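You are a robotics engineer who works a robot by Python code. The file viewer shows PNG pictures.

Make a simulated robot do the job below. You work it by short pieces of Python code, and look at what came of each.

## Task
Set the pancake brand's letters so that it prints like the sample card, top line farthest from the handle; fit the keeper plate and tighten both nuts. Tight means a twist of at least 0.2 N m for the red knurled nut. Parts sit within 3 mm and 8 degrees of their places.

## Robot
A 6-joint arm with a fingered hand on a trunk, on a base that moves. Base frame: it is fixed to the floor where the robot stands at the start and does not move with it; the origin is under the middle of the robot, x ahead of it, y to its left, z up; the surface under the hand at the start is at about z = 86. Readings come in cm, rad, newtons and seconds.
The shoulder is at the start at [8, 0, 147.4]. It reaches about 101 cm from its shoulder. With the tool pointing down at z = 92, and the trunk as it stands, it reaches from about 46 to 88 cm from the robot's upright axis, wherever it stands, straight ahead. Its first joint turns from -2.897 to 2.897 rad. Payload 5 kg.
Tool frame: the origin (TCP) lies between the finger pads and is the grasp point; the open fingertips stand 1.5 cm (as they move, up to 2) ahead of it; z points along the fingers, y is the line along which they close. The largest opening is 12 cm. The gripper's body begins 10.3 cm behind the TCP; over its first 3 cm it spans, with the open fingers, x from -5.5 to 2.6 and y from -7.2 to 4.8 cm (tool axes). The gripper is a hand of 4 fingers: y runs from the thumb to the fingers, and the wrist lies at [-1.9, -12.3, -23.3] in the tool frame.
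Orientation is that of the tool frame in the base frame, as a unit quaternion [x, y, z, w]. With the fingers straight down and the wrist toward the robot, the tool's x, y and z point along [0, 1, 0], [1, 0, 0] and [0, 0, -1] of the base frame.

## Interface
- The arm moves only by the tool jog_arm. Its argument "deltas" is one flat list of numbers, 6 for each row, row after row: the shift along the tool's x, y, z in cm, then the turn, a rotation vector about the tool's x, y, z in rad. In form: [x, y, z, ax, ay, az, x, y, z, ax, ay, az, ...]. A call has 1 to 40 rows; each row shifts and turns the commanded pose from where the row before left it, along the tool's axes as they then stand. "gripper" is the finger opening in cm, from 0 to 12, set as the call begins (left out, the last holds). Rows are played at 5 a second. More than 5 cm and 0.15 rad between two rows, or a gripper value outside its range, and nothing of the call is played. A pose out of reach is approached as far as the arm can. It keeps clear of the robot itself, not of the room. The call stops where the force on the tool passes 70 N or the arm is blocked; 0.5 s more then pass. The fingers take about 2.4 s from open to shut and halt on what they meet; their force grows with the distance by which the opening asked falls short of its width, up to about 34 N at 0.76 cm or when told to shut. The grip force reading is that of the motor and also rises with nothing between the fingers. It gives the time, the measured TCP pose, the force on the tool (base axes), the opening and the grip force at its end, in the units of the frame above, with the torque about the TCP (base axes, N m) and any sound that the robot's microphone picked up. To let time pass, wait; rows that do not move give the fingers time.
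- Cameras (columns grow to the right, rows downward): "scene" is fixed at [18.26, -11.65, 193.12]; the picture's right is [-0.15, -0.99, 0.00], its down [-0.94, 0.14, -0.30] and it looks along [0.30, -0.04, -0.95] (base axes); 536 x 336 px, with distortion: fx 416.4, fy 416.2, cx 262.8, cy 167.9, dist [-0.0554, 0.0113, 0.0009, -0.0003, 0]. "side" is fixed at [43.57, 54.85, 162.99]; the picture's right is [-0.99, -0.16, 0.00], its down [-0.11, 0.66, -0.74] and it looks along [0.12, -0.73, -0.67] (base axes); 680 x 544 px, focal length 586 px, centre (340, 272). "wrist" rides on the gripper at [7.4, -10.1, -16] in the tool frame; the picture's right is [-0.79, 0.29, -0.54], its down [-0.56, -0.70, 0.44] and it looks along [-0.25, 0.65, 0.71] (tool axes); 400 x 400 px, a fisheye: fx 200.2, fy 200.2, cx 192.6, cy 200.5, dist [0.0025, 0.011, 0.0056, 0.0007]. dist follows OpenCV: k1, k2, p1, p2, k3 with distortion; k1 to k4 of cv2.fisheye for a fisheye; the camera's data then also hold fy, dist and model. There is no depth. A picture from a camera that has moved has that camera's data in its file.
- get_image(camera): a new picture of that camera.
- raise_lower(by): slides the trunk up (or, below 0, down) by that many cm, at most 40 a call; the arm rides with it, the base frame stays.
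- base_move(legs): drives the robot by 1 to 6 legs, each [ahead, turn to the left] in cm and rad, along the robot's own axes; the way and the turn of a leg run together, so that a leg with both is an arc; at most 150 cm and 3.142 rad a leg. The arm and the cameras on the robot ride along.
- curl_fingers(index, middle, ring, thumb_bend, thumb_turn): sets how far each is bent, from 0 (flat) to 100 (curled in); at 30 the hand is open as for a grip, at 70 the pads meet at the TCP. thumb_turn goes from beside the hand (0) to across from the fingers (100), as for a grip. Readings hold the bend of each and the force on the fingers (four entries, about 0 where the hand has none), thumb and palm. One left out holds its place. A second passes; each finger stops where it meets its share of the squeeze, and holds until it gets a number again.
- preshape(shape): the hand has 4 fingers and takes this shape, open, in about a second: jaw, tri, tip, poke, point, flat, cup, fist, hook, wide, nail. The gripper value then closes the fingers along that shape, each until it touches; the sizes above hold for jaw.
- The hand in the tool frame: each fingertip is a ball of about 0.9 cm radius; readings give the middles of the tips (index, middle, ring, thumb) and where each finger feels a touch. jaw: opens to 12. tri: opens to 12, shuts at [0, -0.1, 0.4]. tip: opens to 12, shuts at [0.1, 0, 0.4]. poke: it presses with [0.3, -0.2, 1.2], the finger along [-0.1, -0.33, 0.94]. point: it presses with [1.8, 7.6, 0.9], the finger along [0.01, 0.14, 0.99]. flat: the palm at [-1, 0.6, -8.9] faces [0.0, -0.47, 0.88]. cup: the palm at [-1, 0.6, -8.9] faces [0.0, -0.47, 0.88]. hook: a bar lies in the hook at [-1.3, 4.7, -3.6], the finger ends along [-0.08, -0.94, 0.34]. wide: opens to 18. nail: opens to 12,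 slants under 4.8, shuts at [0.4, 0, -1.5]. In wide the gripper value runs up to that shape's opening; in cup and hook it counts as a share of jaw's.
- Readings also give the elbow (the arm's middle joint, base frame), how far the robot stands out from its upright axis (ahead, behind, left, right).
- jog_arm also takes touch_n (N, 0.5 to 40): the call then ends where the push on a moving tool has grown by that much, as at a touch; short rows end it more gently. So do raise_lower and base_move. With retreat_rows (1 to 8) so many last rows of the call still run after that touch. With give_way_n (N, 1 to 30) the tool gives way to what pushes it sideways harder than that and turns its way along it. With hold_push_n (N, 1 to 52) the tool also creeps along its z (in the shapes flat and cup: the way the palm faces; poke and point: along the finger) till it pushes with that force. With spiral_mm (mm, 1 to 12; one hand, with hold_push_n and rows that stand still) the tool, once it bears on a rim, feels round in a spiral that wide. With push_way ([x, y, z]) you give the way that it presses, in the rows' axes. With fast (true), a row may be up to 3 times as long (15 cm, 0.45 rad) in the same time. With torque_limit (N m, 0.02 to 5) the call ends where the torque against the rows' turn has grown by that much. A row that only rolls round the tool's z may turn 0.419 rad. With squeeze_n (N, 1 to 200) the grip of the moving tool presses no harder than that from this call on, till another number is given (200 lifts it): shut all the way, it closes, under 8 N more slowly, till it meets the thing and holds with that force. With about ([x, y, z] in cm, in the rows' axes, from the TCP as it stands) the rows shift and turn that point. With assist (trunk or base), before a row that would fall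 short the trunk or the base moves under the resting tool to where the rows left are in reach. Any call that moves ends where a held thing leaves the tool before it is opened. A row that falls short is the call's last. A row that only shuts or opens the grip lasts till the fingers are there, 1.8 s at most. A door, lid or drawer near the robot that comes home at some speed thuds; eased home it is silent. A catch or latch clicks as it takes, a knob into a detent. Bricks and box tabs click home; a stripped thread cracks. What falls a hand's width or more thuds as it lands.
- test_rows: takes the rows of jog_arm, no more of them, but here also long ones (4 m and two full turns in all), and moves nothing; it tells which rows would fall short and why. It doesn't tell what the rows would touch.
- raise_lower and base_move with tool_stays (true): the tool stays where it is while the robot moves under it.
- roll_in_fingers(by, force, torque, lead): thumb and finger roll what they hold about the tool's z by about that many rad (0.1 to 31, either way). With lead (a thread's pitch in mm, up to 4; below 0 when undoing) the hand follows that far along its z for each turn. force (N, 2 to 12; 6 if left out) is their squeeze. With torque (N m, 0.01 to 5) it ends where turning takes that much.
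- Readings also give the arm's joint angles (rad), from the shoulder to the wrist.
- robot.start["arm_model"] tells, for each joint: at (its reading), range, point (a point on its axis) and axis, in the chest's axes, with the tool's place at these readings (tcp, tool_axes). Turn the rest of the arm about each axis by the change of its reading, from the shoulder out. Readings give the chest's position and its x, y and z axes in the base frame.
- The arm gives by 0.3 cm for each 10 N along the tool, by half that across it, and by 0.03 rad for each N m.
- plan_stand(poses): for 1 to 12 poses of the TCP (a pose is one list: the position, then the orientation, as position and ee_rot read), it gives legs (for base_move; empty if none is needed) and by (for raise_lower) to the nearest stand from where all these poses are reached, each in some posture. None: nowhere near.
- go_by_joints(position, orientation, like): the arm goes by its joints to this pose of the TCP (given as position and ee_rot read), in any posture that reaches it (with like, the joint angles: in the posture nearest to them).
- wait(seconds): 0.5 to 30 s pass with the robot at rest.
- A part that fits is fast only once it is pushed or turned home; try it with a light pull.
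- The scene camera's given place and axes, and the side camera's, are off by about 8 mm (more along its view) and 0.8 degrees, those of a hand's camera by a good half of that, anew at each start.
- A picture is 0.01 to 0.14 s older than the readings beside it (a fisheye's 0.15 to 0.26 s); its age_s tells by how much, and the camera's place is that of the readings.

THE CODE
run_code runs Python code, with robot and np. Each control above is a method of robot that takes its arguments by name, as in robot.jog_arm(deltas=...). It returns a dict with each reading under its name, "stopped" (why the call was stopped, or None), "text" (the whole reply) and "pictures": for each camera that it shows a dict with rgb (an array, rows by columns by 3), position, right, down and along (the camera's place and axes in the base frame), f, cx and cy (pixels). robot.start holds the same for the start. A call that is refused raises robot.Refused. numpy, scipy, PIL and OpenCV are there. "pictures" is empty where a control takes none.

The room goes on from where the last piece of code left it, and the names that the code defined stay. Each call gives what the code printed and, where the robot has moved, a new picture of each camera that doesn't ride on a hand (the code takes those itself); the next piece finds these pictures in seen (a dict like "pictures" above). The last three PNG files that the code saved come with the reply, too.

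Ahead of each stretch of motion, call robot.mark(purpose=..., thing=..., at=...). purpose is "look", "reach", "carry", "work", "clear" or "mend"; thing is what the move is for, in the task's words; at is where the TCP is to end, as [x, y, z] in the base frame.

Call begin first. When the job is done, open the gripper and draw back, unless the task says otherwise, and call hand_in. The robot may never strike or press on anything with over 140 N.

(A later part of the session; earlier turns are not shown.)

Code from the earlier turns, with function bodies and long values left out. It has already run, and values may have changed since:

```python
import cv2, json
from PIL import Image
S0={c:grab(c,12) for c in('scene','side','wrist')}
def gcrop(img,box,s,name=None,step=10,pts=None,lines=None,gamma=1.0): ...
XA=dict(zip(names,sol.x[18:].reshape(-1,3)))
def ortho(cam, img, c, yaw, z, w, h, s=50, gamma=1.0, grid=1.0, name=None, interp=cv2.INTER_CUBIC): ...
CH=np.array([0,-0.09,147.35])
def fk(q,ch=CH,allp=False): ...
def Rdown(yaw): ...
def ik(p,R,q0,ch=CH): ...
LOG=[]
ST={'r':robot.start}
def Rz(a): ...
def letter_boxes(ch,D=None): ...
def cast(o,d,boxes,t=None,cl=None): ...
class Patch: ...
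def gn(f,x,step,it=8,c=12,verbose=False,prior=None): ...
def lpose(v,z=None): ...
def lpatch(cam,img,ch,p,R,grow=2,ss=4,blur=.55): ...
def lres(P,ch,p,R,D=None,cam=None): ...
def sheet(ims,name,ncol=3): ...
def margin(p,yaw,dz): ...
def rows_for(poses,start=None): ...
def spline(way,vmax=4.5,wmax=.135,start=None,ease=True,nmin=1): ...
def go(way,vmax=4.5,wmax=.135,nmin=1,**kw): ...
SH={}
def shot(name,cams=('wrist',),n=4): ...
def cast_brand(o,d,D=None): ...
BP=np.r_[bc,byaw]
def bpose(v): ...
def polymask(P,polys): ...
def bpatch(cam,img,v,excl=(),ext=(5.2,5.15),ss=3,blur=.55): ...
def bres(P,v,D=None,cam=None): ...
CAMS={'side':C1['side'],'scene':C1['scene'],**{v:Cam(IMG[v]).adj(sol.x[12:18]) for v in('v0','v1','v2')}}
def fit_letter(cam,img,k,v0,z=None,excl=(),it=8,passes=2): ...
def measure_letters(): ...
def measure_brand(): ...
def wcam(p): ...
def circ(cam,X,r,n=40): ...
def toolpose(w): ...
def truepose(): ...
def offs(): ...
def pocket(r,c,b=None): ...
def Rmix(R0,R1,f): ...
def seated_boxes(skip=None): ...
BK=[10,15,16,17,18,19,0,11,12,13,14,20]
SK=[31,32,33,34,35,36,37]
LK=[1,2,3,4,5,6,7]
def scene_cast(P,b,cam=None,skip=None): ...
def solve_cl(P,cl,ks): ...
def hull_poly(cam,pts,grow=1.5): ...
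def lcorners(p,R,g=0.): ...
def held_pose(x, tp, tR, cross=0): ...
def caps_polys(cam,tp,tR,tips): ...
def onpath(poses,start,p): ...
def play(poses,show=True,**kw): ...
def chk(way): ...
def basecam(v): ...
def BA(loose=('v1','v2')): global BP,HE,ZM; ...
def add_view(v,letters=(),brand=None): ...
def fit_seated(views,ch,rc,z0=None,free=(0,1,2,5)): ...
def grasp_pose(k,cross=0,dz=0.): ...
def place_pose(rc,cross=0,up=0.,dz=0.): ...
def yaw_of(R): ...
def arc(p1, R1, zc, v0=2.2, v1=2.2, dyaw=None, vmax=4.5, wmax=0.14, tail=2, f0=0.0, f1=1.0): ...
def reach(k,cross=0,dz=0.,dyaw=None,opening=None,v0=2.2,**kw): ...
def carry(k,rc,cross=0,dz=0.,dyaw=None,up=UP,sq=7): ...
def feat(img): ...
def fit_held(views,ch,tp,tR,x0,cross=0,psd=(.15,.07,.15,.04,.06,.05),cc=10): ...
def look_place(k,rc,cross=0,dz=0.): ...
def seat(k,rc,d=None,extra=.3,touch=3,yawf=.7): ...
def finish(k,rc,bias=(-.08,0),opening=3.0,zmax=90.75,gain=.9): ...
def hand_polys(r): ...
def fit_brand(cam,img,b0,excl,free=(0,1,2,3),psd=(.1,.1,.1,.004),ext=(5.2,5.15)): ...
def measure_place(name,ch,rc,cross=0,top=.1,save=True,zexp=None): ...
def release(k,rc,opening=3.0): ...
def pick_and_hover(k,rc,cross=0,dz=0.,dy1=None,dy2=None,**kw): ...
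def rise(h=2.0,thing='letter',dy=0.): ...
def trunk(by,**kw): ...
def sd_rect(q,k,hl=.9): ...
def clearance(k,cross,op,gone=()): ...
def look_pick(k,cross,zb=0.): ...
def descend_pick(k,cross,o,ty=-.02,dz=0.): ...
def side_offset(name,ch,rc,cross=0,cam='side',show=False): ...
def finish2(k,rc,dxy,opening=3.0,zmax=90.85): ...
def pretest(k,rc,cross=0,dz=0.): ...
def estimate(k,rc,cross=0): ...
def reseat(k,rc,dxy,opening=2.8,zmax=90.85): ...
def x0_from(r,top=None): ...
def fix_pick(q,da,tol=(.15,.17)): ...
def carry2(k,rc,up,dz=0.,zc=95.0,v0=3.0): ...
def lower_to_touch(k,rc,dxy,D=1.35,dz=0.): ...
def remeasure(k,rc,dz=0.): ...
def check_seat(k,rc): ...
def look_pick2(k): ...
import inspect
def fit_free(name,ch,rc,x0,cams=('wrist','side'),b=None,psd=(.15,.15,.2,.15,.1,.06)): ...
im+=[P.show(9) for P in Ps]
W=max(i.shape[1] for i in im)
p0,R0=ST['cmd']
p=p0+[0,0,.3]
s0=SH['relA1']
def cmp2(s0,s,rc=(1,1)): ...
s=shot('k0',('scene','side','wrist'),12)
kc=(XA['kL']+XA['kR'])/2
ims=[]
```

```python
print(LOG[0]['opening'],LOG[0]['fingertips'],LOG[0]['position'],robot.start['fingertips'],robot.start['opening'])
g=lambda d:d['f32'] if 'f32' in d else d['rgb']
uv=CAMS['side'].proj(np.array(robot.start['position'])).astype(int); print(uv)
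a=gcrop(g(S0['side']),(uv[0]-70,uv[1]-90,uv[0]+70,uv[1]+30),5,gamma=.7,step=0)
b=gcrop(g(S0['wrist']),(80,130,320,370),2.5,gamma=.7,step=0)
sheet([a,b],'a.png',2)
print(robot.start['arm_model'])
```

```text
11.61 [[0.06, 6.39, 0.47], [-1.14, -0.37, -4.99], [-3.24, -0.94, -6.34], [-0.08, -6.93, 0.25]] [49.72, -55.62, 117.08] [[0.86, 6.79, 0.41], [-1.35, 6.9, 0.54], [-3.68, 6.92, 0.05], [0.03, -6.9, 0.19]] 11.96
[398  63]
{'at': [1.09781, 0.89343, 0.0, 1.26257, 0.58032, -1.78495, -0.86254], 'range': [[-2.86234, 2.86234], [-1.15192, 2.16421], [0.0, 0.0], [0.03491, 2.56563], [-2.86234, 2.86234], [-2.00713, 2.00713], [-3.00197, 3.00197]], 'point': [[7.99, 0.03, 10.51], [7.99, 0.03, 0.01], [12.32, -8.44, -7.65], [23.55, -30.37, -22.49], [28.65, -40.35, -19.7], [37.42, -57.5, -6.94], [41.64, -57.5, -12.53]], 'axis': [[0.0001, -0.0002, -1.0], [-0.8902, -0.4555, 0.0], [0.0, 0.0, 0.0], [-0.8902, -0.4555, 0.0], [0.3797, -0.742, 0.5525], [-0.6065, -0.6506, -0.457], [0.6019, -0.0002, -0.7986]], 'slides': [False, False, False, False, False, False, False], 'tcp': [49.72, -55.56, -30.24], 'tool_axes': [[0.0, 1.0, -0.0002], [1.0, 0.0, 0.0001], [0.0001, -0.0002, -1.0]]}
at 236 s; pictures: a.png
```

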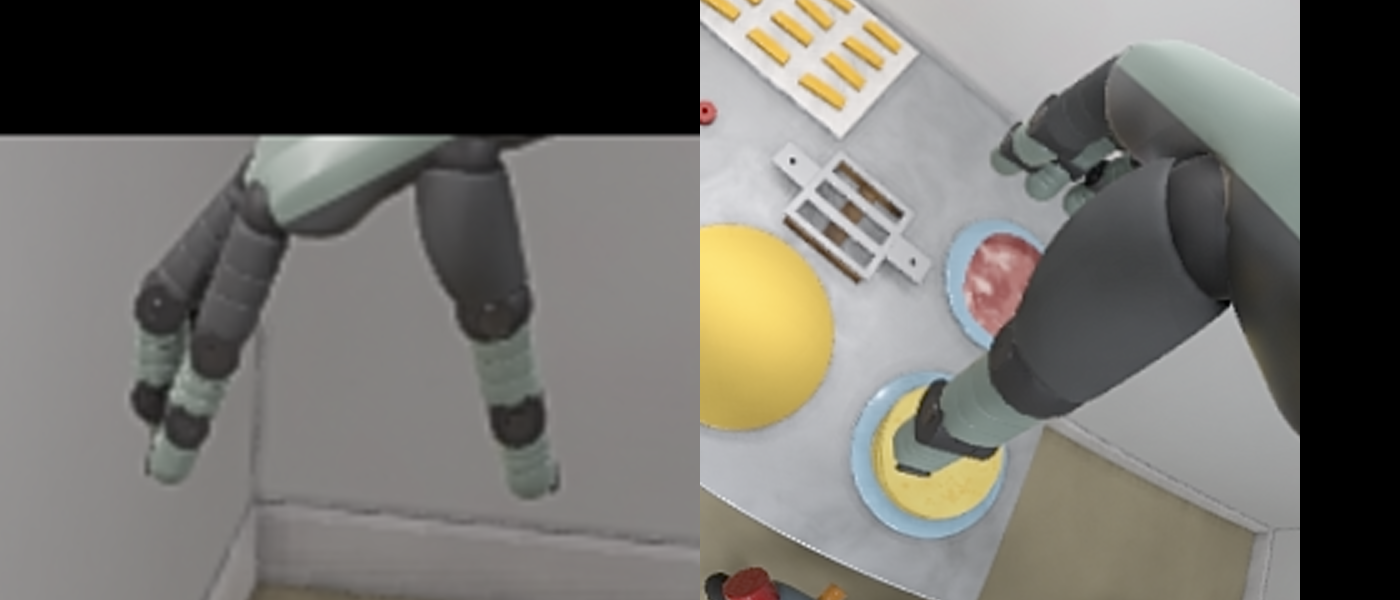

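```python
for l in LOG:
    t=l.get('touch')
    if t and t[0] is not None and t[3] is not None and l['position'][1]>-5:
        f=np.array(l['fingertips']); a=np.array(t[0])-f[0]; b=np.array(t[3])-f[3]
        print(l['time_s'],l['position'][2],'op',l['opening'],'F',l['finger forces'][0],l['finger forces'][4],'ang',round(np.degrees(np.arctan2(a[2],-a[1]))),round(np.degrees(np.arctan2(b[2],b[1]))),'r',np.linalg.norm(a).round(2),np.linalg.norm(b).round(2),'z',t[0][2],t[3][2])
for l in LOG[:8]: print(l['time_s'],l['position'],l['shape'],l['opening'],l['bend'],l['fingertips'])
for k in('v0','v1','v2'): print(k,list(SH[k].keys()), SH[k]['wrist']['reading'].get('opening') if 'wrist' in SH[k] else None)
print([k for k in robot.start.keys()]); print(robot.start['bend'])
```

```text
11.7 89.46 op 1.45 F 5.9 5.9 ang 9 -1 r 0.63 0.83 z 0.58 0.36
23.8 89.21 op 1.49 F 5.0 4.9 ang 0 4 r 0.63 0.79 z 0.48 0.35
37.2 89.07 op 1.52 F 6.1 6.1 ang 0 1 r 0.65 0.81 z 0.47 0.31
50.2 89.03 op 1.34 F 5.9 5.8 ang -11 -3 r 0.77 0.82 z 0.38 0.25
65.6 89.22 op 1.36 F 4.2 4.5 ang -22 -1 r 0.58 0.75 z 0.34 0.3
81.4 89.19 op 0.71 F 6.8 6.7 ang 1 -11 r 0.79 0.76 z 0.52 0.39
99.8 89.11 op 1.34 F 5.8 6.1 ang -1 -1 r 0.68 0.83 z 0.49 0.42
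111.8 89.09 op 1.02 F 7.7 7.6 ang 6 10 r 0.8 0.62 z 0.61 0.43
124.6 89.18 op 1.31 F 6.0 6.1 ang -2 2 r 0.72 0.79 z 0.48 0.35
137.6 89.05 op 1.3 F 7.2 7.4 ang 4 8 r 0.67 0.76 z 0.52 0.38
151.3 89.06 op 1.0 F 6.6 6.6 ang 3 -3 r 0.8 0.88 z 0.53 0.27
166.4 89.35 op 1.02 F 6.3 6.3 ang -8 1 r 0.68 0.85 z 0.37 0.38
181.4 89.12 op 1.1 F 5.7 5.8 ang 1 8 r 0.73 0.84 z 0.54 0.36
182.5 93.6 op 1.1 F 5.6 5.7 ang 0 8 r 0.7 0.79 z 0.53 0.36
194.6 89.51 op 0.9 F 6.4 5.3 ang -5 28 r 0.66 0.79 z 0.64 0.72
201.1 89.35 op 1.65 F 4.9 4.3 ang 19 17 r 0.69 0.82 z 0.58 0.58
202.6 90.06 op 1.26 F 1.6 1.8 ang 40 70 r 0.64 0.93 z 0.82 1.02
206.9 89.45 op 1.42 F 6.3 5.9 ang 0 29 r 0.71 0.73 z 0.46 0.58
209.7 89.1 op 1.4 F 7.0 7.0 ang -2 4 r 0.59 0.78 z 0.51 0.3
226.1 89.18 op 1.7 F 5.9 5.8 ang -7 -6 r 0.63 0.72 z 0.39 0.26
227.7 97.04 op 1.66 F 5.8 5.8 ang -6 -6 r 0.66 0.71 z 0.4 0.26
0.9 [49.72, -55.62, 117.08] nail 11.61 [32.0, 90.0, 94.0, 30.0, 97.0] [[0.06, 6.39, 0.47], [-1.14, -0.37, -4.99], [-3.24, -0.94, -6.34], [-0.08, -6.93, 0.25]]
4.0 [61.94, -16.05, 96.12] nail 2.32 [72.0, 93.0, 95.0, 48.0, 100.0] [[0.31, 2.12, -1.49], [-1.18, -0.3, -5.57], [-3.37, -0.78, -6.5], [0.25, -2.16, -1.58]]
5.0 [61.94, -16.08, 96.12] tip 11.14 [31.0, 93.0, 95.0, 33.0, 93.0] [[0.05, 6.57, 0.34], [-1.18, -0.3, -5.57], [-3.37, -0.78, -6.5], [0.08, -6.83, 0.24]]
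8.4 [59.82, 16.98, 92.8] tip 2.91 [59.0, 93.0, 95.0, 60.0, 100.0] [[0.21, 2.46, 0.49], [-1.07, -0.37, -5.61], [-3.37, -0.78, -6.5], [0.01, -2.5, 0.41]]
10.2 [59.82, 17.0, 89.42] tip 2.91 [59.0, 93.0, 95.0, 60.0, 100.0] [[0.21, 2.46, 0.49], [-1.07, -0.37, -5.61], [-3.37, -0.78, -6.5], [0.01, -2.5, 0.41]]
11.7 [59.84, 16.99, 89.46] tip 1.45 [64.0, 97.0, 98.0, 65.0, 100.0] [[0.23, 1.62, 0.48], [-1.12, -0.43, -6.33], [-3.34, -0.9, -7.11], [-0.05, -1.65, 0.38]]
14.7 [59.98, -17.84, 92.14] tip 1.55 [65.0, 100.0, 100.0, 65.0, 100.0] [[0.23, 1.62, 0.48], [-1.14, -0.29, -7.03], [-3.41, -0.5, -7.66], [-0.05, -1.65, 0.38]]
15.2 [59.98, -17.87, 92.11] tip 1.55 [65.0, 100.0, 100.0, 65.0, 100.0] [[0.23, 1.62, 0.48], [-1.14, -0.29, -7.03], [-3.41, -0.5, -7.66], [-0.05, -1.65, 0.38]]
v0 ['wrist', 'r'] None
v1 ['wrist', 'side', 'scene', 'r'] None
v2 ['wrist', 'side', 'r'] None
['stopped', 'text', 'time_s', 'position', 'ee_rot', 'ft_force', 'moment', 'opening', 'grasp_force', 'shape', 'bend', 'finger forces', 'fingertips', 'joint angles', 'elbow', 'trunk travel left (down, up)', 'robot x, y, heading', 'stands out', 'chest position', 'chest axes', 'pictures', 'arm_model']
[30.0, 30.0, 30.0, 30.0, 97.0]
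at 236 s; pictures: none, as the robot has not moved
```

```python
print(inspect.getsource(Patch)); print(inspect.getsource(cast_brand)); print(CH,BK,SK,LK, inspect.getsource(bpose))
kc=(XA['kL']+XA['kR'])/2; q0=ST['r']['joint angles']
for tz in(145.15,141,137,133,129):
    ch=np.array([0,0,tz]); out=[]
    for nm,p,yaw in(('keep',kc+[0,0,.3],-75),('keepH',kc+[0,0,6],-75),('brand',np.r_[BP[:2],90],-84.6),('brandH',np.r_[BP[:2],94.5],-84.6),('n1',XA['n1']+[0,0,1],-20),('n2',XA['n2']+[0,0,1],-20),('sL',XA['sL']+[0,0,1],-17),('sR',XA['sR']+[0,0,1],-17)):
        q,e=ik(p,Rdown(np.radians(yaw)),q0,ch); el=fk(q,ch,True)[2][2]
        print(tz,nm,np.round(q,2),round(e,2),'elbow',np.round(el))
```

```text
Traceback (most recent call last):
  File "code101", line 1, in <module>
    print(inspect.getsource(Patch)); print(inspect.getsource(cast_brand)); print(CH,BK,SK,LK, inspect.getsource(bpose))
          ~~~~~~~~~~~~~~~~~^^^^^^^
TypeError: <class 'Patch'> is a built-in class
at 236 s; pictures: none, as the robot has not moved
```

```python
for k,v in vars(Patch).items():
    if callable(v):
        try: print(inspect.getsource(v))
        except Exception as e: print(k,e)
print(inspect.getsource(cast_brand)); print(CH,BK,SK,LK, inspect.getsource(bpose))
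kc=(XA['kL']+XA['kR'])/2; q0=ST['r']['joint angles']
for tz in(145.15,141,137,133):
    ch=np.array([0,0,tz]); out=[]
    for nm,p,yaw in(('keep',kc+[0,0,.3],-75),('keepH',kc+[0,0,6],-75),('brand',np.r_[BP[:2],90],-84.6),('brandH',np.r_[BP[:2],94.5],-84.6),('n1',XA['n1']+[0,0,1],-20),('n2',XA['n2']+[0,0,1],-20),('sL',XA['sL']+[0,0,1],-17),('sR',XA['sR']+[0,0,1],-17)):
        q,e=ik(p,Rdown(np.radians(yaw)),q0,ch); el=fk(q,ch,True)[2][2]
        print(tz,nm,np.round(q,2),round(e,2),'elbow',np.round(el))
```

```text
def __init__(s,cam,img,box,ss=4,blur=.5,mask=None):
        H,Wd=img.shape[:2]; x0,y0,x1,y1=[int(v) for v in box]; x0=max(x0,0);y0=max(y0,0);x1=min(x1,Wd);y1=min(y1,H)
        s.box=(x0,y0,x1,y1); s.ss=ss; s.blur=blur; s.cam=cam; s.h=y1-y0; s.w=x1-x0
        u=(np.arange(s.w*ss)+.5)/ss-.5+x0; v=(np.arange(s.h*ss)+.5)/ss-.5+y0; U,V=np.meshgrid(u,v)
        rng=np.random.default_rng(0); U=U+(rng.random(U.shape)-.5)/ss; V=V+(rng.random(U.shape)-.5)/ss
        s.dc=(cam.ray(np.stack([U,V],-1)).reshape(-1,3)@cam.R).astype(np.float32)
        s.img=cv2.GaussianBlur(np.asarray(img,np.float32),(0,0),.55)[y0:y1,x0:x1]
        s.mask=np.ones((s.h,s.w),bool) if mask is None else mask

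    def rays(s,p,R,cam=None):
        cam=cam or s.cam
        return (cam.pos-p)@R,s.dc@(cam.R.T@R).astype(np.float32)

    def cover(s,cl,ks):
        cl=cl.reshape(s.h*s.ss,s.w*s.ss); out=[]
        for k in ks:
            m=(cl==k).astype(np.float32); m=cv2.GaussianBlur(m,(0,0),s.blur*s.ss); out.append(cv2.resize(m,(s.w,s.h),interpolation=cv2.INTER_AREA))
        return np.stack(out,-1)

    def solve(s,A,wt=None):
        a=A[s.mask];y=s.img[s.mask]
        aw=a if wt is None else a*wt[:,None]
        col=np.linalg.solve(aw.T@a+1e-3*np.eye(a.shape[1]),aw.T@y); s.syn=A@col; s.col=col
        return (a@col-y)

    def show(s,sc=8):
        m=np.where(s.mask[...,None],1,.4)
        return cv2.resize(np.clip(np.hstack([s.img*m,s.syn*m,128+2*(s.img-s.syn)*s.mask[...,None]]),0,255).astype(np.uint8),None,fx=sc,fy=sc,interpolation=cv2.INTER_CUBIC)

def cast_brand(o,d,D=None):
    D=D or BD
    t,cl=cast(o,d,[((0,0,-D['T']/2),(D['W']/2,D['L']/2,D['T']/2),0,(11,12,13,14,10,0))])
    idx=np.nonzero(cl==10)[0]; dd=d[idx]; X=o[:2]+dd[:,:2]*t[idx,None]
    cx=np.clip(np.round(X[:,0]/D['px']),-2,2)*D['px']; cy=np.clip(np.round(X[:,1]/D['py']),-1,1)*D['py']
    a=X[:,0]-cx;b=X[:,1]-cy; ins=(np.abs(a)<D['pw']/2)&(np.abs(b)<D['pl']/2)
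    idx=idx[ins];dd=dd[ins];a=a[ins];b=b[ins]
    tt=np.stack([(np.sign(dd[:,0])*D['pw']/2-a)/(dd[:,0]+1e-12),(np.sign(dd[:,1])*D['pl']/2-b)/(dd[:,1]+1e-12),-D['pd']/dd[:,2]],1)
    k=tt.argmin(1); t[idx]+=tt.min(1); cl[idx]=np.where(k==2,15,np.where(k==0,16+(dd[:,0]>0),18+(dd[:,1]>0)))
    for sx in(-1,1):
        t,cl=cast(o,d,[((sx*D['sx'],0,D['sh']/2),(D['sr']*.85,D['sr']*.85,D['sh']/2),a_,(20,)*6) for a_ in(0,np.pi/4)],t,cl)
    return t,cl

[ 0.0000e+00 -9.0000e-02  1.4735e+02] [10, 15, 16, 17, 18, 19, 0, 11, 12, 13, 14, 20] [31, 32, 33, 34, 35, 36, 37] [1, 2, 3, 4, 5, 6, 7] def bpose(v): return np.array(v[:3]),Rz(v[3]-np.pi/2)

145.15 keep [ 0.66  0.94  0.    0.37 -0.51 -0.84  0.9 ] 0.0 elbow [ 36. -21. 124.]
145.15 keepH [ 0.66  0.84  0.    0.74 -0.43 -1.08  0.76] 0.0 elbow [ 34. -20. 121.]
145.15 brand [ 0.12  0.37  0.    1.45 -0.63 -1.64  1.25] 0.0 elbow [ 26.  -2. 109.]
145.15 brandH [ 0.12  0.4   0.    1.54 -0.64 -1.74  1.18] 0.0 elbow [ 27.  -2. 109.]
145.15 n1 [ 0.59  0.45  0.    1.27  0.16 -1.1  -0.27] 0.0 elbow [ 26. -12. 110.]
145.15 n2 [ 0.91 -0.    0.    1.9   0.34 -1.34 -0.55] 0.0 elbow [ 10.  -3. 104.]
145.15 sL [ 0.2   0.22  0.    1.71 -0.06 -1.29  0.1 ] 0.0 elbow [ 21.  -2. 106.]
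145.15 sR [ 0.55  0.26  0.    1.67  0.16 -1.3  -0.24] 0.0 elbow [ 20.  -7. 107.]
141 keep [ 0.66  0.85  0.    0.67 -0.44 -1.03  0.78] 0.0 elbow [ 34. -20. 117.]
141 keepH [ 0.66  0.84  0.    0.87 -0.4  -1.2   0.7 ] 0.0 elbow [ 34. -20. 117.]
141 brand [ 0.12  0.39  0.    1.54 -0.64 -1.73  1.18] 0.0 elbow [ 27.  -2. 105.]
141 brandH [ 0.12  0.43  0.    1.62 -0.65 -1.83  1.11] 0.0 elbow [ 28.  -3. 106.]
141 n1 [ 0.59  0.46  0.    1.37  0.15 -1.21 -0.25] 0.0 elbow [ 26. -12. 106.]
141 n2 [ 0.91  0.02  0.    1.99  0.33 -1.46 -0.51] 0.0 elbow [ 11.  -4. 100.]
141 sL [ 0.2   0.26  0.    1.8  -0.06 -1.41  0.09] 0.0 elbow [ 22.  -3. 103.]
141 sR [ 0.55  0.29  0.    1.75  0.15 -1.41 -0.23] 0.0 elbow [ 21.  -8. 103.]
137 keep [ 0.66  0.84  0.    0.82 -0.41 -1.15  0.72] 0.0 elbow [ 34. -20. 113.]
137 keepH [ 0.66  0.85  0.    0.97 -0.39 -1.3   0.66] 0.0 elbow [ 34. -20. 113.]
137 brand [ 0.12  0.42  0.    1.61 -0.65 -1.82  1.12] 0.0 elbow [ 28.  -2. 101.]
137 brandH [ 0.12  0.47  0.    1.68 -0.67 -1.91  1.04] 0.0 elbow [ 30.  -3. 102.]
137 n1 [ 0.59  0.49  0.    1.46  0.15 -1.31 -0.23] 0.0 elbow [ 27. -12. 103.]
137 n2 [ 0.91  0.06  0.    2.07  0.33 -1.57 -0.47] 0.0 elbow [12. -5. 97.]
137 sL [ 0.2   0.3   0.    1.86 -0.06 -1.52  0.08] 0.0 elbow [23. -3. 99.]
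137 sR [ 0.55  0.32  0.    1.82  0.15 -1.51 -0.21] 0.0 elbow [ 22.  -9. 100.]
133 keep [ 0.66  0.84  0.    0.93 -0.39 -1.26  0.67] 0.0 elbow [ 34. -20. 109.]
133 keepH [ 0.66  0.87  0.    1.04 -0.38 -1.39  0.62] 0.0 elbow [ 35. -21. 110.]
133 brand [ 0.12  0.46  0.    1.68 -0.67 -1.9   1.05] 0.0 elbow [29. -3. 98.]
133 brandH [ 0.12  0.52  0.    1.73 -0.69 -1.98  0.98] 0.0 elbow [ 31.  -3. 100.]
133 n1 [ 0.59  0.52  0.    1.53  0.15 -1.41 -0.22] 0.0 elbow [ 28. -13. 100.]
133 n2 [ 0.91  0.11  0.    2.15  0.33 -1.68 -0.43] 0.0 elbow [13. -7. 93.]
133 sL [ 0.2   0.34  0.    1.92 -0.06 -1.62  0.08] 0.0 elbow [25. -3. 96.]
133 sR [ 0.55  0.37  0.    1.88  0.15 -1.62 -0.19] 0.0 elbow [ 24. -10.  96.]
at 236 s; pictures: none, as the robot has not moved
```

```python
KD=dict(fw=5.35,fh=4.95,ew=10.0,eh=1.6,sw=4.52,sh=1.0,hr=.38,t=.3,hx=8.2)
def kin(x,y,D):
    ax=np.abs(x); ay=np.abs(y)
    m=((ax<D['fw'])&(ay<D['fh']))|((ax<D['ew'])&(ay<D['eh']))
    m&=~((ax<D['sw'])&((ay<D['sh'])|(np.abs(ay-3.2)<D['sh'])))
    return m&((ax-D['hx'])**2+y*y>D['hr']**2)
def cast_keeper(o,d,t=None,cl=None,D=None,n=6):
    D=D or KD
    if t is None: t=np.full(len(d),1e9,np.float32); cl=np.zeros(len(d),np.int32)
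    done=np.zeros(len(d),bool); xp=yp=None
    for i in range(n+1):
        tt=(-D['t']*i/n-o[2])/d[:,2]; x=o[0]+tt*d[:,0]; y=o[1]+tt*d[:,1]
        h=kin(x,y,D)&~done; done|=h; h&=(tt<t)&(tt>0)
        if i==0: cl[h]=40
        else:
            sx=kin(x[h],yp[h],D); k=np.where(sx,41+(d[h,0]>0),43+(d[h,1]>0)); k[(np.abs(x[h])-D['hx'])**2+y[h]**2<.5**2]=45; cl[h]=k
        t[h]=tt[h]; xp,yp=x,y
    # what is seen through the holes
    tt=(-o[2])/d[:,2]; x=o[0]+tt*d[:,0]; y=o[1]+tt*d[:,1]; return t,cl
KK=[40,41,42,43,44,45]; RK=[50,51,52,53,54,55,56,57]
RD=dict(h=1.5,hl=5.0,yc=4.55,hw=.4,cw=1.25,chh=.6)
def rest_boxes(R=None):
    R=R or RD
    return [((0,s*R['yc'],-R['h']/2),(R['hl'],R['hw'],R['h']/2),0,(51,52,53,54,50,50)) for s in(-1,1)]+[((0,0,-R['h']+R['chh']/2),(R['cw'],R['yc'],R['chh']/2),0,(56,57,53,54,55,55))]
def kcorners(p,R,m=0.,D=None,zs=(0,)):
    D=D or KD; a,b,c,e=D['fw']+m,D['fh']+m,D['ew']+m,D['eh']+m
    q=np.array([[-a,-b],[a,-b],[a,-e],[c,-e],[c,e],[a,e],[a,b],[-a,b],[-a,e],[-c,e],[-c,-e],[-a,-e]])
    return np.concatenate([np.c_[q,np.full(len(q),z)] for z in zs])@R.T+p
def kpatch(cam,img,p,R,excl=(),ss=4,m=.8,low=True):
    poly=cam.proj(kcorners(p,R,m)); polys=[poly]+([cam.proj(kcorners(p+[0,0,-1.8],R,.3,dict(KD,ew=KD['fw'])))] if low else [])
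    al=np.concatenate(polys); P=Patch(cam,img,np.r_[al.min(0)-2,al.max(0)+3],ss,.55); P.mask=polymask(P,polys[:1])
    for q in polys[1:]: P.mask|=polymask(P,[q])
    for q in excl: P.mask&=~polymask(P,[q])
    return P
def krender(P,p,R,D=None,RDd=None,rest=None):
    pr,Rr=rest if rest is not None else (p-R[:,2]*(D or KD)['t'],R)
    o,d=P.rays(pr,Rr); t,cl=cast(o,d,rest_boxes(RDd))
    # shade classes for the table under the plate
    tt=(-1.5-o[2])/d[:,2]; x=o[0]+tt*d[:,0]; y=o[1]+tt*d[:,1]; bgm=cl==0
    cl[bgm&(np.abs(x)<5)&(np.abs(y)<4.6)]=1; cl[bgm&(np.abs(x)>=5)&(np.abs(x)<10)&(np.abs(y)<1.7)]=2
    o,d=P.rays(p,R); return cast_keeper(o,d,t,cl,D)[1]
def fit_keeper(views,x0,free=(0,1,3),dims=(),rdims=(),show=None,ss=4):
    x0=np.array(x0,float); free=list(free); Ps=[kpatch(c,im,*bpose(x0),ex,ss) for c,im,ex in views]
    def un(y):
        x=x0.copy(); x[free]=y[:len(free)]; D=dict(KD); D.update(zip(dims,y[len(free):])); Rr=dict(RD); Rr.update(zip(rdims,y[len(free)+len(dims):])); return x,D,Rr
    def f(y):
        x,D,Rr=un(y); return np.concatenate([solve_cl(P,krender(P,*bpose(x),D,Rr),[0,1,2]+KK+RK) for P in Ps])
    y,e,sd=gn(f,np.r_[x0[free],[KD[k] for k in dims],[RD[k] for k in rdims]],np.r_[np.array([.05,.05,.05,.006])[free],[.05]*(len(dims)+len(rdims))],it=10,c=10)
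    x,D,Rr=un(y); print(np.round(x,3),round(e,2),{k:round(D[k],2) for k in dims},{k:round(Rr[k],2) for k in rdims},np.round(sd,3))
    if show: sheet([P.show(max(1,int(460/P.w))) for P in Ps],show,1)
    return x,D,Rr
d=XA['kL']-XA['kR']; K0=np.r_[kc,np.arctan2(d[1],d[0])-np.pi/2]; print(K0)
g=lambda d:d['f32'] if 'f32' in d else d['rgb']
V=[(CAMS['scene'],SH['k0']['scene']['f32'],[]),(CAMS['side'],g(S0['side']),[]),(wcam(S0['wrist']),g(S0['wrist']),[])]
for v in V: fit_keeper([v],K0)
x,D,Rr=fit_keeper(V[:1],K0,dims=('fw','fh','ew','eh','sw','sh','hr','t','hx'),rdims=('h','hl','yc','hw','cw','chh'))
x,D,Rr=fit_keeper(V[:2],K0,(0,1,2,3),dims=('fw','fh','ew','eh','sw','sh','hr','t','hx'),rdims=('h','hl','yc','hw','cw','chh'),show='a.png')
```

```text
[ 66.07742842 -52.33346143  88.24149898  -0.12236802]
[ 65.966 -52.31   88.241  -0.127] 13.54 {} {} [0.005 0.009 0.001]
[ 66.069 -52.238  88.241  -0.126] 10.53 {} {} [0.007 0.012 0.001]
[ 66.059 -52.342  88.241  -0.121] 14.85 {} {} [0.006 0.008 0.001]
[ 65.979 -52.3    88.241  -0.128] 11.48 {'fw': np.float64(5.42), 'fh': np.float64(4.98), 'ew': np.float64(10.05), 'eh': np.float64(1.66), 'sw': np.float64(4.47), 'sh': np.float64(0.93), 'hr': np.float64(0.38), 't': np.float64(0.28), 'hx': np.float64(8.16)} {'h': np.float64(1.58), 'hl': np.float64(4.96), 'yc': np.float64(4.74), 'hw': np.float64(0.37), 'cw': np.float64(1.11), 'chh': np.float64(0.96)} [0.005 0.008 0.001 0.015 0.01  0.024 0.009 0.013 0.005 0.02  0.016 0.018
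 0.04  0.031 0.013 0.022 0.024 0.085]
[ 66.043 -52.344  88.173  -0.127] 10.6 {'fw': np.float64(5.43), 'fh': np.float64(4.99), 'ew': np.float64(10.07), 'eh': np.float64(1.66), 'sw': np.float64(4.48), 'sh': np.float64(0.95), 'hr': np.float64(0.37), 't': np.float64(0.35), 'hx': np.float64(8.16)} {'h': np.float64(1.57), 'hl': np.float64(4.94), 'yc': np.float64(4.73), 'hw': np.float64(0.39), 'cw': np.float64(1.16), 'chh': np.float64(0.61)} [0.005 0.008 0.01  0.001 0.013 0.008 0.02  0.008 0.01  0.005 0.017 0.015
 0.015 0.02  0.024 0.009 0.012 0.02  0.039]
at 236 s; pictures: a.png
```

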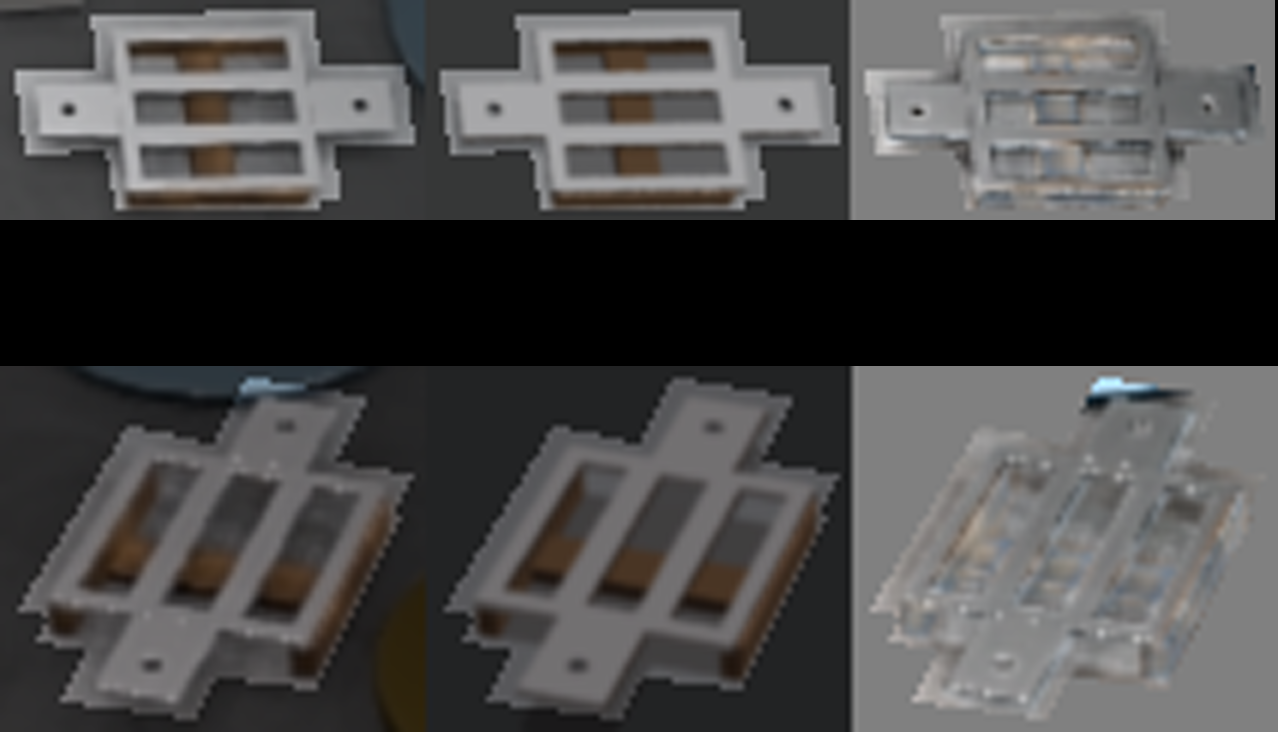

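```python
KD.update(fw=5.4,fh=4.97,ew=10.03,eh=1.62,sw=4.5,sh=.97,hr=.37,t=.3,hx=8.18); RD.update(h=1.55,hl=4.95,yc=4.72,hw=.39,cw=1.17,chh=.6)
KP=np.array([66.04,-52.32,88.17,-.126])
rise(1.5,'letter A',dy=.05)
yawK=KP[3]-np.pi/2+np.radians(21.5); R1=Rdown(yawK); p1=np.r_[KP[:2],96.0]+R1[:,1]*.1-R1[:,0]*.2
ps=arc(p1,R1,96.6,v0=.8,v1=0)
print(robot.test_rows(deltas=rows_for(ps))['text'][:300])
robot.mark(purpose='reach',thing='keeper plate',at=[float(v) for v in p1])
r=play(ps,gripper=12)
s=shot('k1',('wrist','side','scene'),8); gcrop(s['wrist']['f32'],(60,100,340,380),3.5,'a.png',gamma=.8,step=0); print(r['bend'],r['fingertips'],r['joint angles'])
```

```text
every row is in reach
fingertips at the last pose, as now bent (base frame): [[66.4, -54.2, 95.6], [64.4, -52.3, 101.7], [62.3, -52.6, 102.7], [65.2, -50.6, 95.7]]
t 240.3 stop: None | pos [65.77, -52.58, 96.23] err [-0.1  -0.11  0.23] [-0.002 -0.002 -0.001] rows 14
   F [0.33, -0.24, 0.21] open 11.21 ff [0.0, 0.1, 0.0, 0.0, 0.1, 0.0] touch None tips [-0.01, 6.8, 0.44] [0.03, -6.96, 0.23] chest 145.14 []
[30.0, 93.0, 95.0, 34.0, 97.0] [[-0.01, 6.8, 0.44], [-1.16, -0.38, -5.59], [-3.34, -0.77, -6.57], [0.03, -6.96, 0.23]] [0.661, 0.831, 0.0, 0.82, -0.417, -1.147, 0.737]
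at 255 s; pictures: scene, side, a.png
```

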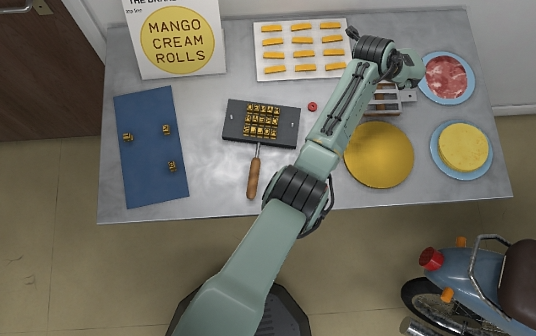

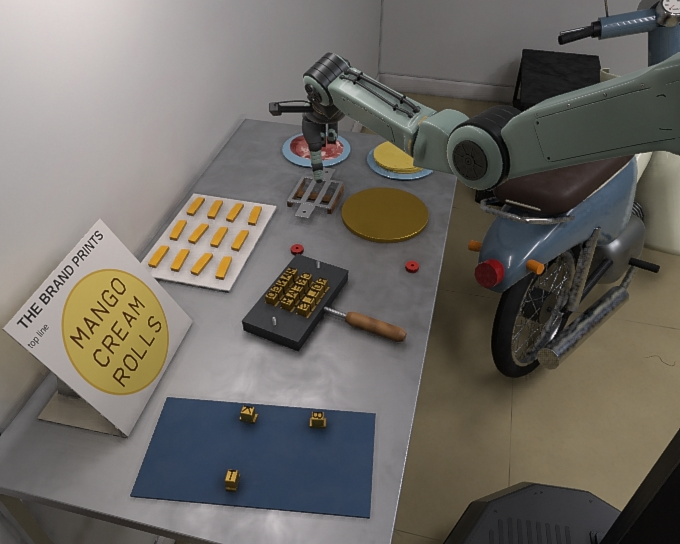

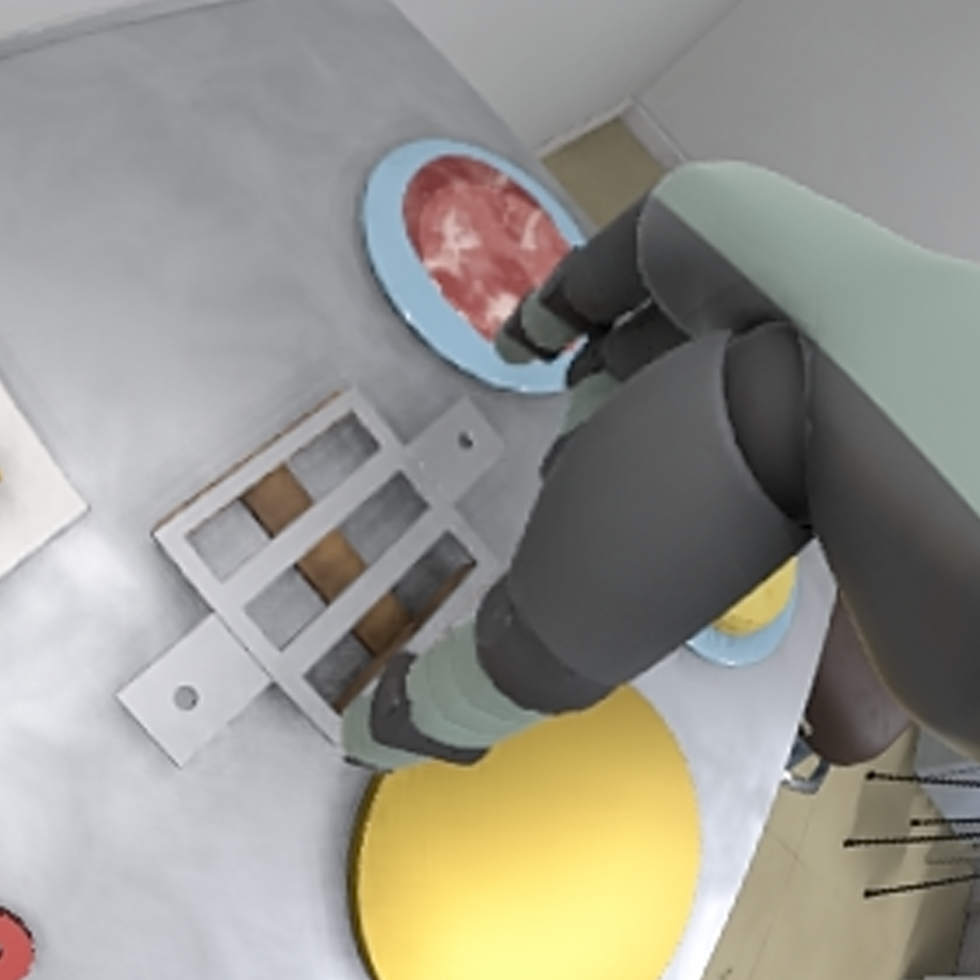

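```python
s=shot('k1b',('scene','side','wrist'),10); rd=s['wrist']['reading']; print({k:rd[k] for k in rd if k in('time_s','position','opening','fingertips','text')})
a=ortho(CAMS['scene'],s['scene']['f32'],BP[:2],BP[3],90.55,12,12,45,gamma=.7,grid=0); b=ortho(CAMS['side'],s['side']['f32'],BP[:2],BP[3],90.55,12,12,45,gamma=.7,grid=0)
uv=CAMS['side'].proj(BP[:3]+[0,0,1]).astype(int); c=gcrop(s['side']['f32'],(uv[0]-45,uv[1]-36,uv[0]+45,uv[1]+36),12,gamma=.65,step=0)
Image.fromarray(np.vstack([np.hstack([a[:,::-1],b[:,::-1]]),c])).save('a.png')
HK=[np.array([[158,306],[156,322],[168,323],[205,317],[240,298],[300,270],[340,250],[340,130],[245,140],[198,193],[200,207],[213,212],[211,240],[195,268],[190,280],[170,285]],float)]
cw=wcam(s['wrist']); x,D,Rr=fit_keeper([(cw,s['wrist']['f32'],HK)],KP,(0,1,2,3),show='b.png')
x,D,Rr=fit_keeper([(cw,s['wrist']['f32'],HK)],KP,(0,1,3))
x,D,Rr=fit_keeper([(cw,s['wrist']['f32'],HK)],KP,(0,1,2,3),dims=('fw','fh','ew','eh','sw','sh','hr','t'),rdims=('h','hl','yc','hw','cw','chh'))
print(toolpose(s['wrist'])[0],ST['cmd'][0])
```

```text
{'text': 'taken'}
[ 66.246 -52.543  88.181  -0.128] 28.57 {} {} [0.003 0.005 0.01  0.001]
[ 66.243 -52.559  88.17   -0.127] 28.56 {} {} [0.003 0.004 0.001]
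[ 66.268 -52.469  88.324  -0.127] 28.15 {'fw': np.float64(5.41), 'fh': np.float64(4.3), 'ew': np.float64(10.04), 'eh': np.float64(1.91), 'sw': np.float64(4.27), 'sh': np.float64(1.04), 'hr': np.float64(0.45), 't': np.float64(0.26)} {'h': np.float64(3.14), 'hl': np.float64(4.34), 'yc': np.float64(4.5), 'hw': np.float64(0.31), 'cw': np.float64(1.35), 'chh': np.float64(1.77)} [0.004 0.008 0.016 0.001 0.009 0.007 0.017 0.03  0.007 0.004 0.011 0.023
 0.047 0.029 0.02  0.02  0.013 0.057]
[ 65.82629981 -52.60814555  96.28706333] [ 65.87084756 -52.4662445   96.        ]
at 274 s; pictures: a.png, b.png
```

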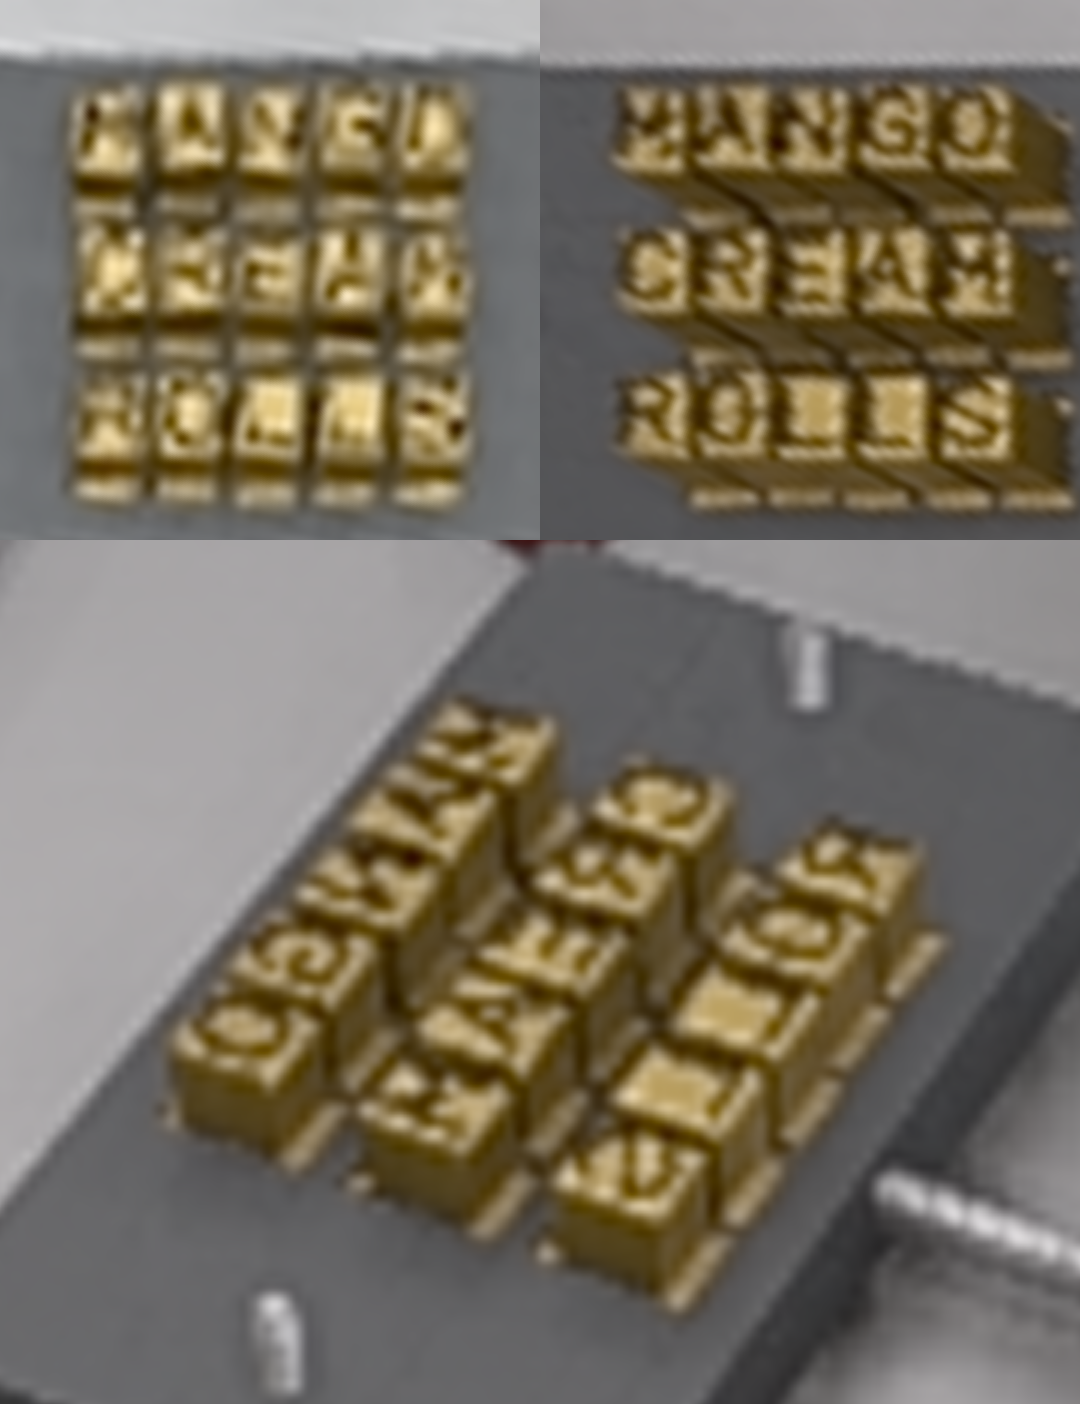

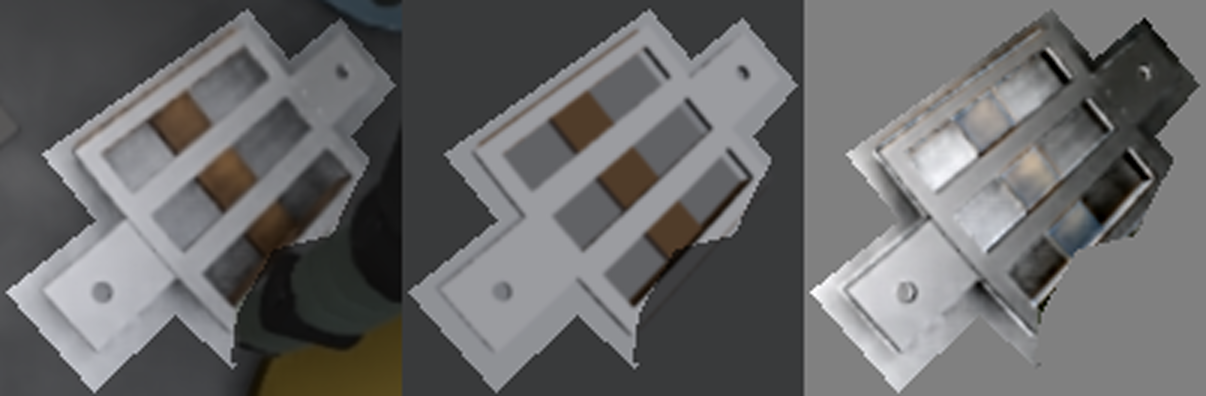

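```python
def solve_hp(P,cl,ks,sig=2.0):
    pres=set(np.unique(cl)); ks=[k for k in ks if k in pres]; A=P.cover(cl,ks); m=P.mask.astype(np.float32)
    if not hasattr(P,'hp'):
        P.den=cv2.GaussianBlur(m,(0,0),sig)[...,None]+1e-6; I=(60*np.log(P.img+12)).astype(np.float32); P.hp=I-cv2.GaussianBlur(I*m[...,None],(0,0),sig)/P.den
    A=A-np.stack([cv2.GaussianBlur(A[...,i]*m,(0,0),sig) for i in range(A.shape[-1])],-1)/P.den
    a=A[P.mask].astype(float); y=P.hp[P.mask]; col=np.linalg.solve(a.T@a+2e-2*np.eye(a.shape[1]),a.T@y); P.syn2=A@col
    return (a@col-y).ravel()*2
def show_hp(P,sc): 
    m=P.mask[...,None]; return cv2.resize(np.clip(128+3*np.hstack([P.hp*m,P.syn2*m,(P.hp-P.syn2)*m]),0,255).astype(np.uint8),None,fx=sc,fy=sc,interpolation=cv2.INTER_CUBIC)
def klines(cam,p,R,D=None,z=0):
    D=D or KD; L=[]; q=kcorners(p,R,0,D,(z,)); 
    def dens(q): q=np.r_[q,q[:1]]; return np.concatenate([np.linspace(a,b,6) for a,b in zip(q[:-1],q[1:])])
    L.append(dens(q))
    for k in(-1,0,1): L.append(dens(np.array([[a*D['sw'],k*3.2+b*D['sh'],z] for a,b in((-1,-1),(1,-1),(1,1),(-1,1))])@R.T+p))
    th=np.linspace(0,2*np.pi,17)
    for sx in(-1,1): L.append(np.c_[sx*D['hx']+D['hr']*np.cos(th),D['hr']*np.sin(th),0*th+z]@R.T+p)
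    return [cam.proj(l) for l in L]
def fit_keeper(views,x0,free=(0,1,3),dims=(),rdims=(),show=None,ss=4):
    x0=np.array(x0,float); free=list(free); Ps=[kpatch(c,im,*bpose(x0),ex,ss) for c,im,ex in views]
    def un(y):
        x=x0.copy(); x[free]=y[:len(free)]; D=dict(KD); D.update(zip(dims,y[len(free):])); Rr=dict(RD); Rr.update(zip(rdims,y[len(free)+len(dims):])); return x,D,Rr
    def f(y):
        x,D,Rr=un(y); return np.concatenate([solve_hp(P,krender(P,*bpose(x),D,Rr),[0,1,2]+KK+RK) for P in Ps])
    y,e,sd=gn(f,np.r_[x0[free],[KD[k] for k in dims],[RD[k] for k in rdims]],np.r_[np.array([.05,.05,.05,.006])[free],[.05]*(len(dims)+len(rdims))],it=10,c=10)
    x,D,Rr=un(y); print(np.round(x,3),round(e,2),{k:round(float(D[k]),2) for k in dims},{k:round(float(Rr[k]),2) for k in rdims})
    if show: sheet([show_hp(P,max(1,int(460/P.w))) for P in Ps],show,1)
    return x,D,Rr
V=[(cw,s['wrist']['f32'],HK)]
x,D,Rr=fit_keeper(V,[66.2,-52.5,88.18,-.127],(0,1,2,3))
x2,D,Rr=fit_keeper(V,x,(0,1,2,3),dims=('fw','fh','ew','eh','sw','sh','hr','t'),rdims=('h','hl','yc','hw','cw','chh'),show='b.png')
gcrop(s['wrist']['f32'],(85,200,215,325),8,'a.png',gamma=.9,step=0,lines=klines(cw,*bpose(x2),D));
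```

```text
[ 66.207 -52.609  88.117  -0.123] 5.76 {} {}
[ 66.205 -52.565  88.242  -0.123] 5.11 {'fw': 5.36, 'fh': 4.97, 'ew': 9.92, 'eh': 1.58, 'sw': 4.49, 'sh': 1.02, 'hr': 0.4, 't': 0.77} {'h': 1.14, 'hl': 4.94, 'yc': 4.72, 'hw': 0.53, 'cw': 1.15, 'chh': 0.64}
at 274 s; pictures: b.png, a.png
```

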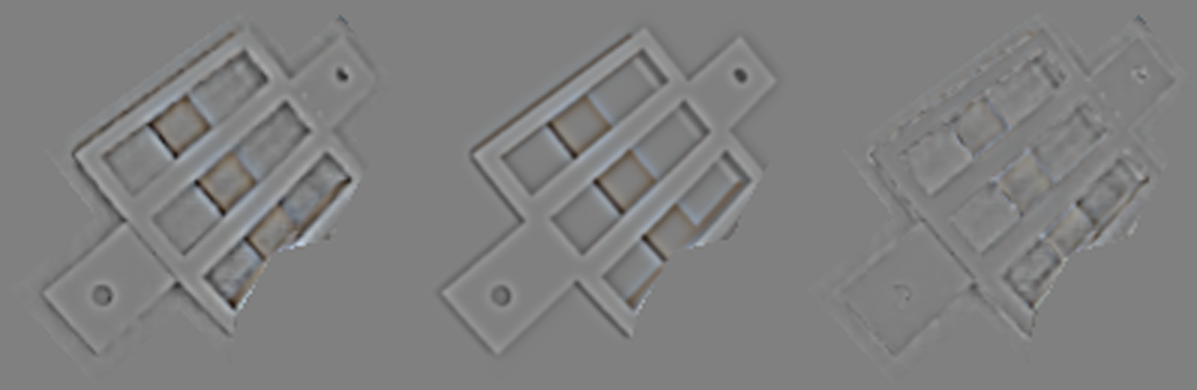

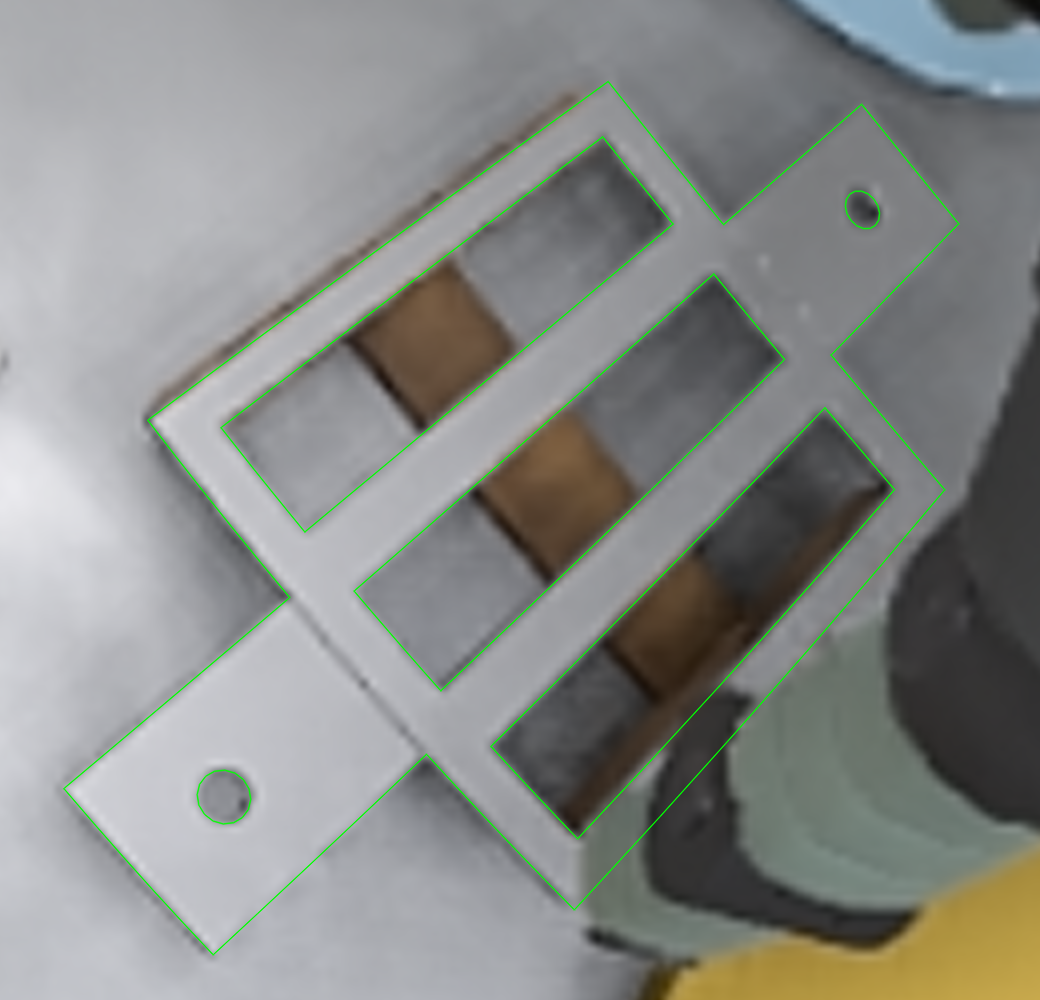

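```python
KD.update(fw=5.36,fh=4.97,ew=9.96,eh=1.6,sw=4.5,sh=1.0,hr=.39,t=.3,hx=8.18)
def keeper_target(x,tp,tR,th=21.8,dz=-.07):
    pk,Rk=bpose(x); yaw=x[3]-np.pi/2+np.radians(th); Rt=Rdown(yaw)
    pt=pk+Rk@np.array([-.1,-.1,0])-Rt@np.array([0.05,-.08,0])+[0,0,dz]
    dyaw=yaw-yaw_of(tR); print('move',np.round(pt-tp,2),'dyaw',round(np.degrees(dyaw),2)); return pt-tp,dyaw
x,_,_=fit_keeper(V,[66.2,-52.58,88.18,-.123],(0,1,3)); tp,tR=toolpose(s['wrist']); d,dy=keeper_target(x,tp,tR)
p0,R0=ST['cmd']; pg=p0+d; Rg=Rz(dy)@R0
robot.mark(purpose='reach',thing='keeper plate',at=[float(v) for v in pg])
trunk(-4.5)
p=pg+[0,0,1.35]; p1=ST['cmd'][0]
r=play([(p1+(p-p1)*[.6,.6,.35],Rmix(R0,Rg,.6)),(p1+(p-p1)*[1,1,.8],Rg),(p,Rg),(p,Rg),(p,Rg)])
s=shot('k2',('wrist','side'),5); cw=wcam(s['wrist']); tp,tR=toolpose(s['wrist'])
gcrop(s['wrist']['f32'],(95,170,255,350),6,'a.png',gamma=.9,step=10,lines=klines(cw,*bpose(x)),pts=cw.proj(np.array(r['fingertips'])[[0,3]]@tR.T+tp)); print(r['fingertips'],r['opening'])
```

```text
[ 66.211 -52.577  88.18   -0.122] 5.62 {} {}
move [ 0.27  0.05 -8.18] dyaw 0.57
trunk -4.24 None [65.63, -52.6, 91.87] [ 65.87 -52.47  91.76]
t 277.3 stop: None | pos [65.98, -52.5, 89.21] err [-0.16 -0.09  0.04] [-0.002 -0.002 -0.003] rows 5
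   F [0.01, -0.25, -0.32] open 11.21 ff [0.1, 0.0, 0.0, 0.0, 0.0, 0.0] touch None tips [-0.01, 6.8, 0.44] [0.03, -6.96, 0.23] chest 140.9 []
[[-0.01, 6.8, 0.44], [-1.16, -0.38, -5.59], [-3.34, -0.77, -6.57], [0.03, -6.96, 0.23]] 11.21
at 284 s; pictures: scene, side, a.png
```

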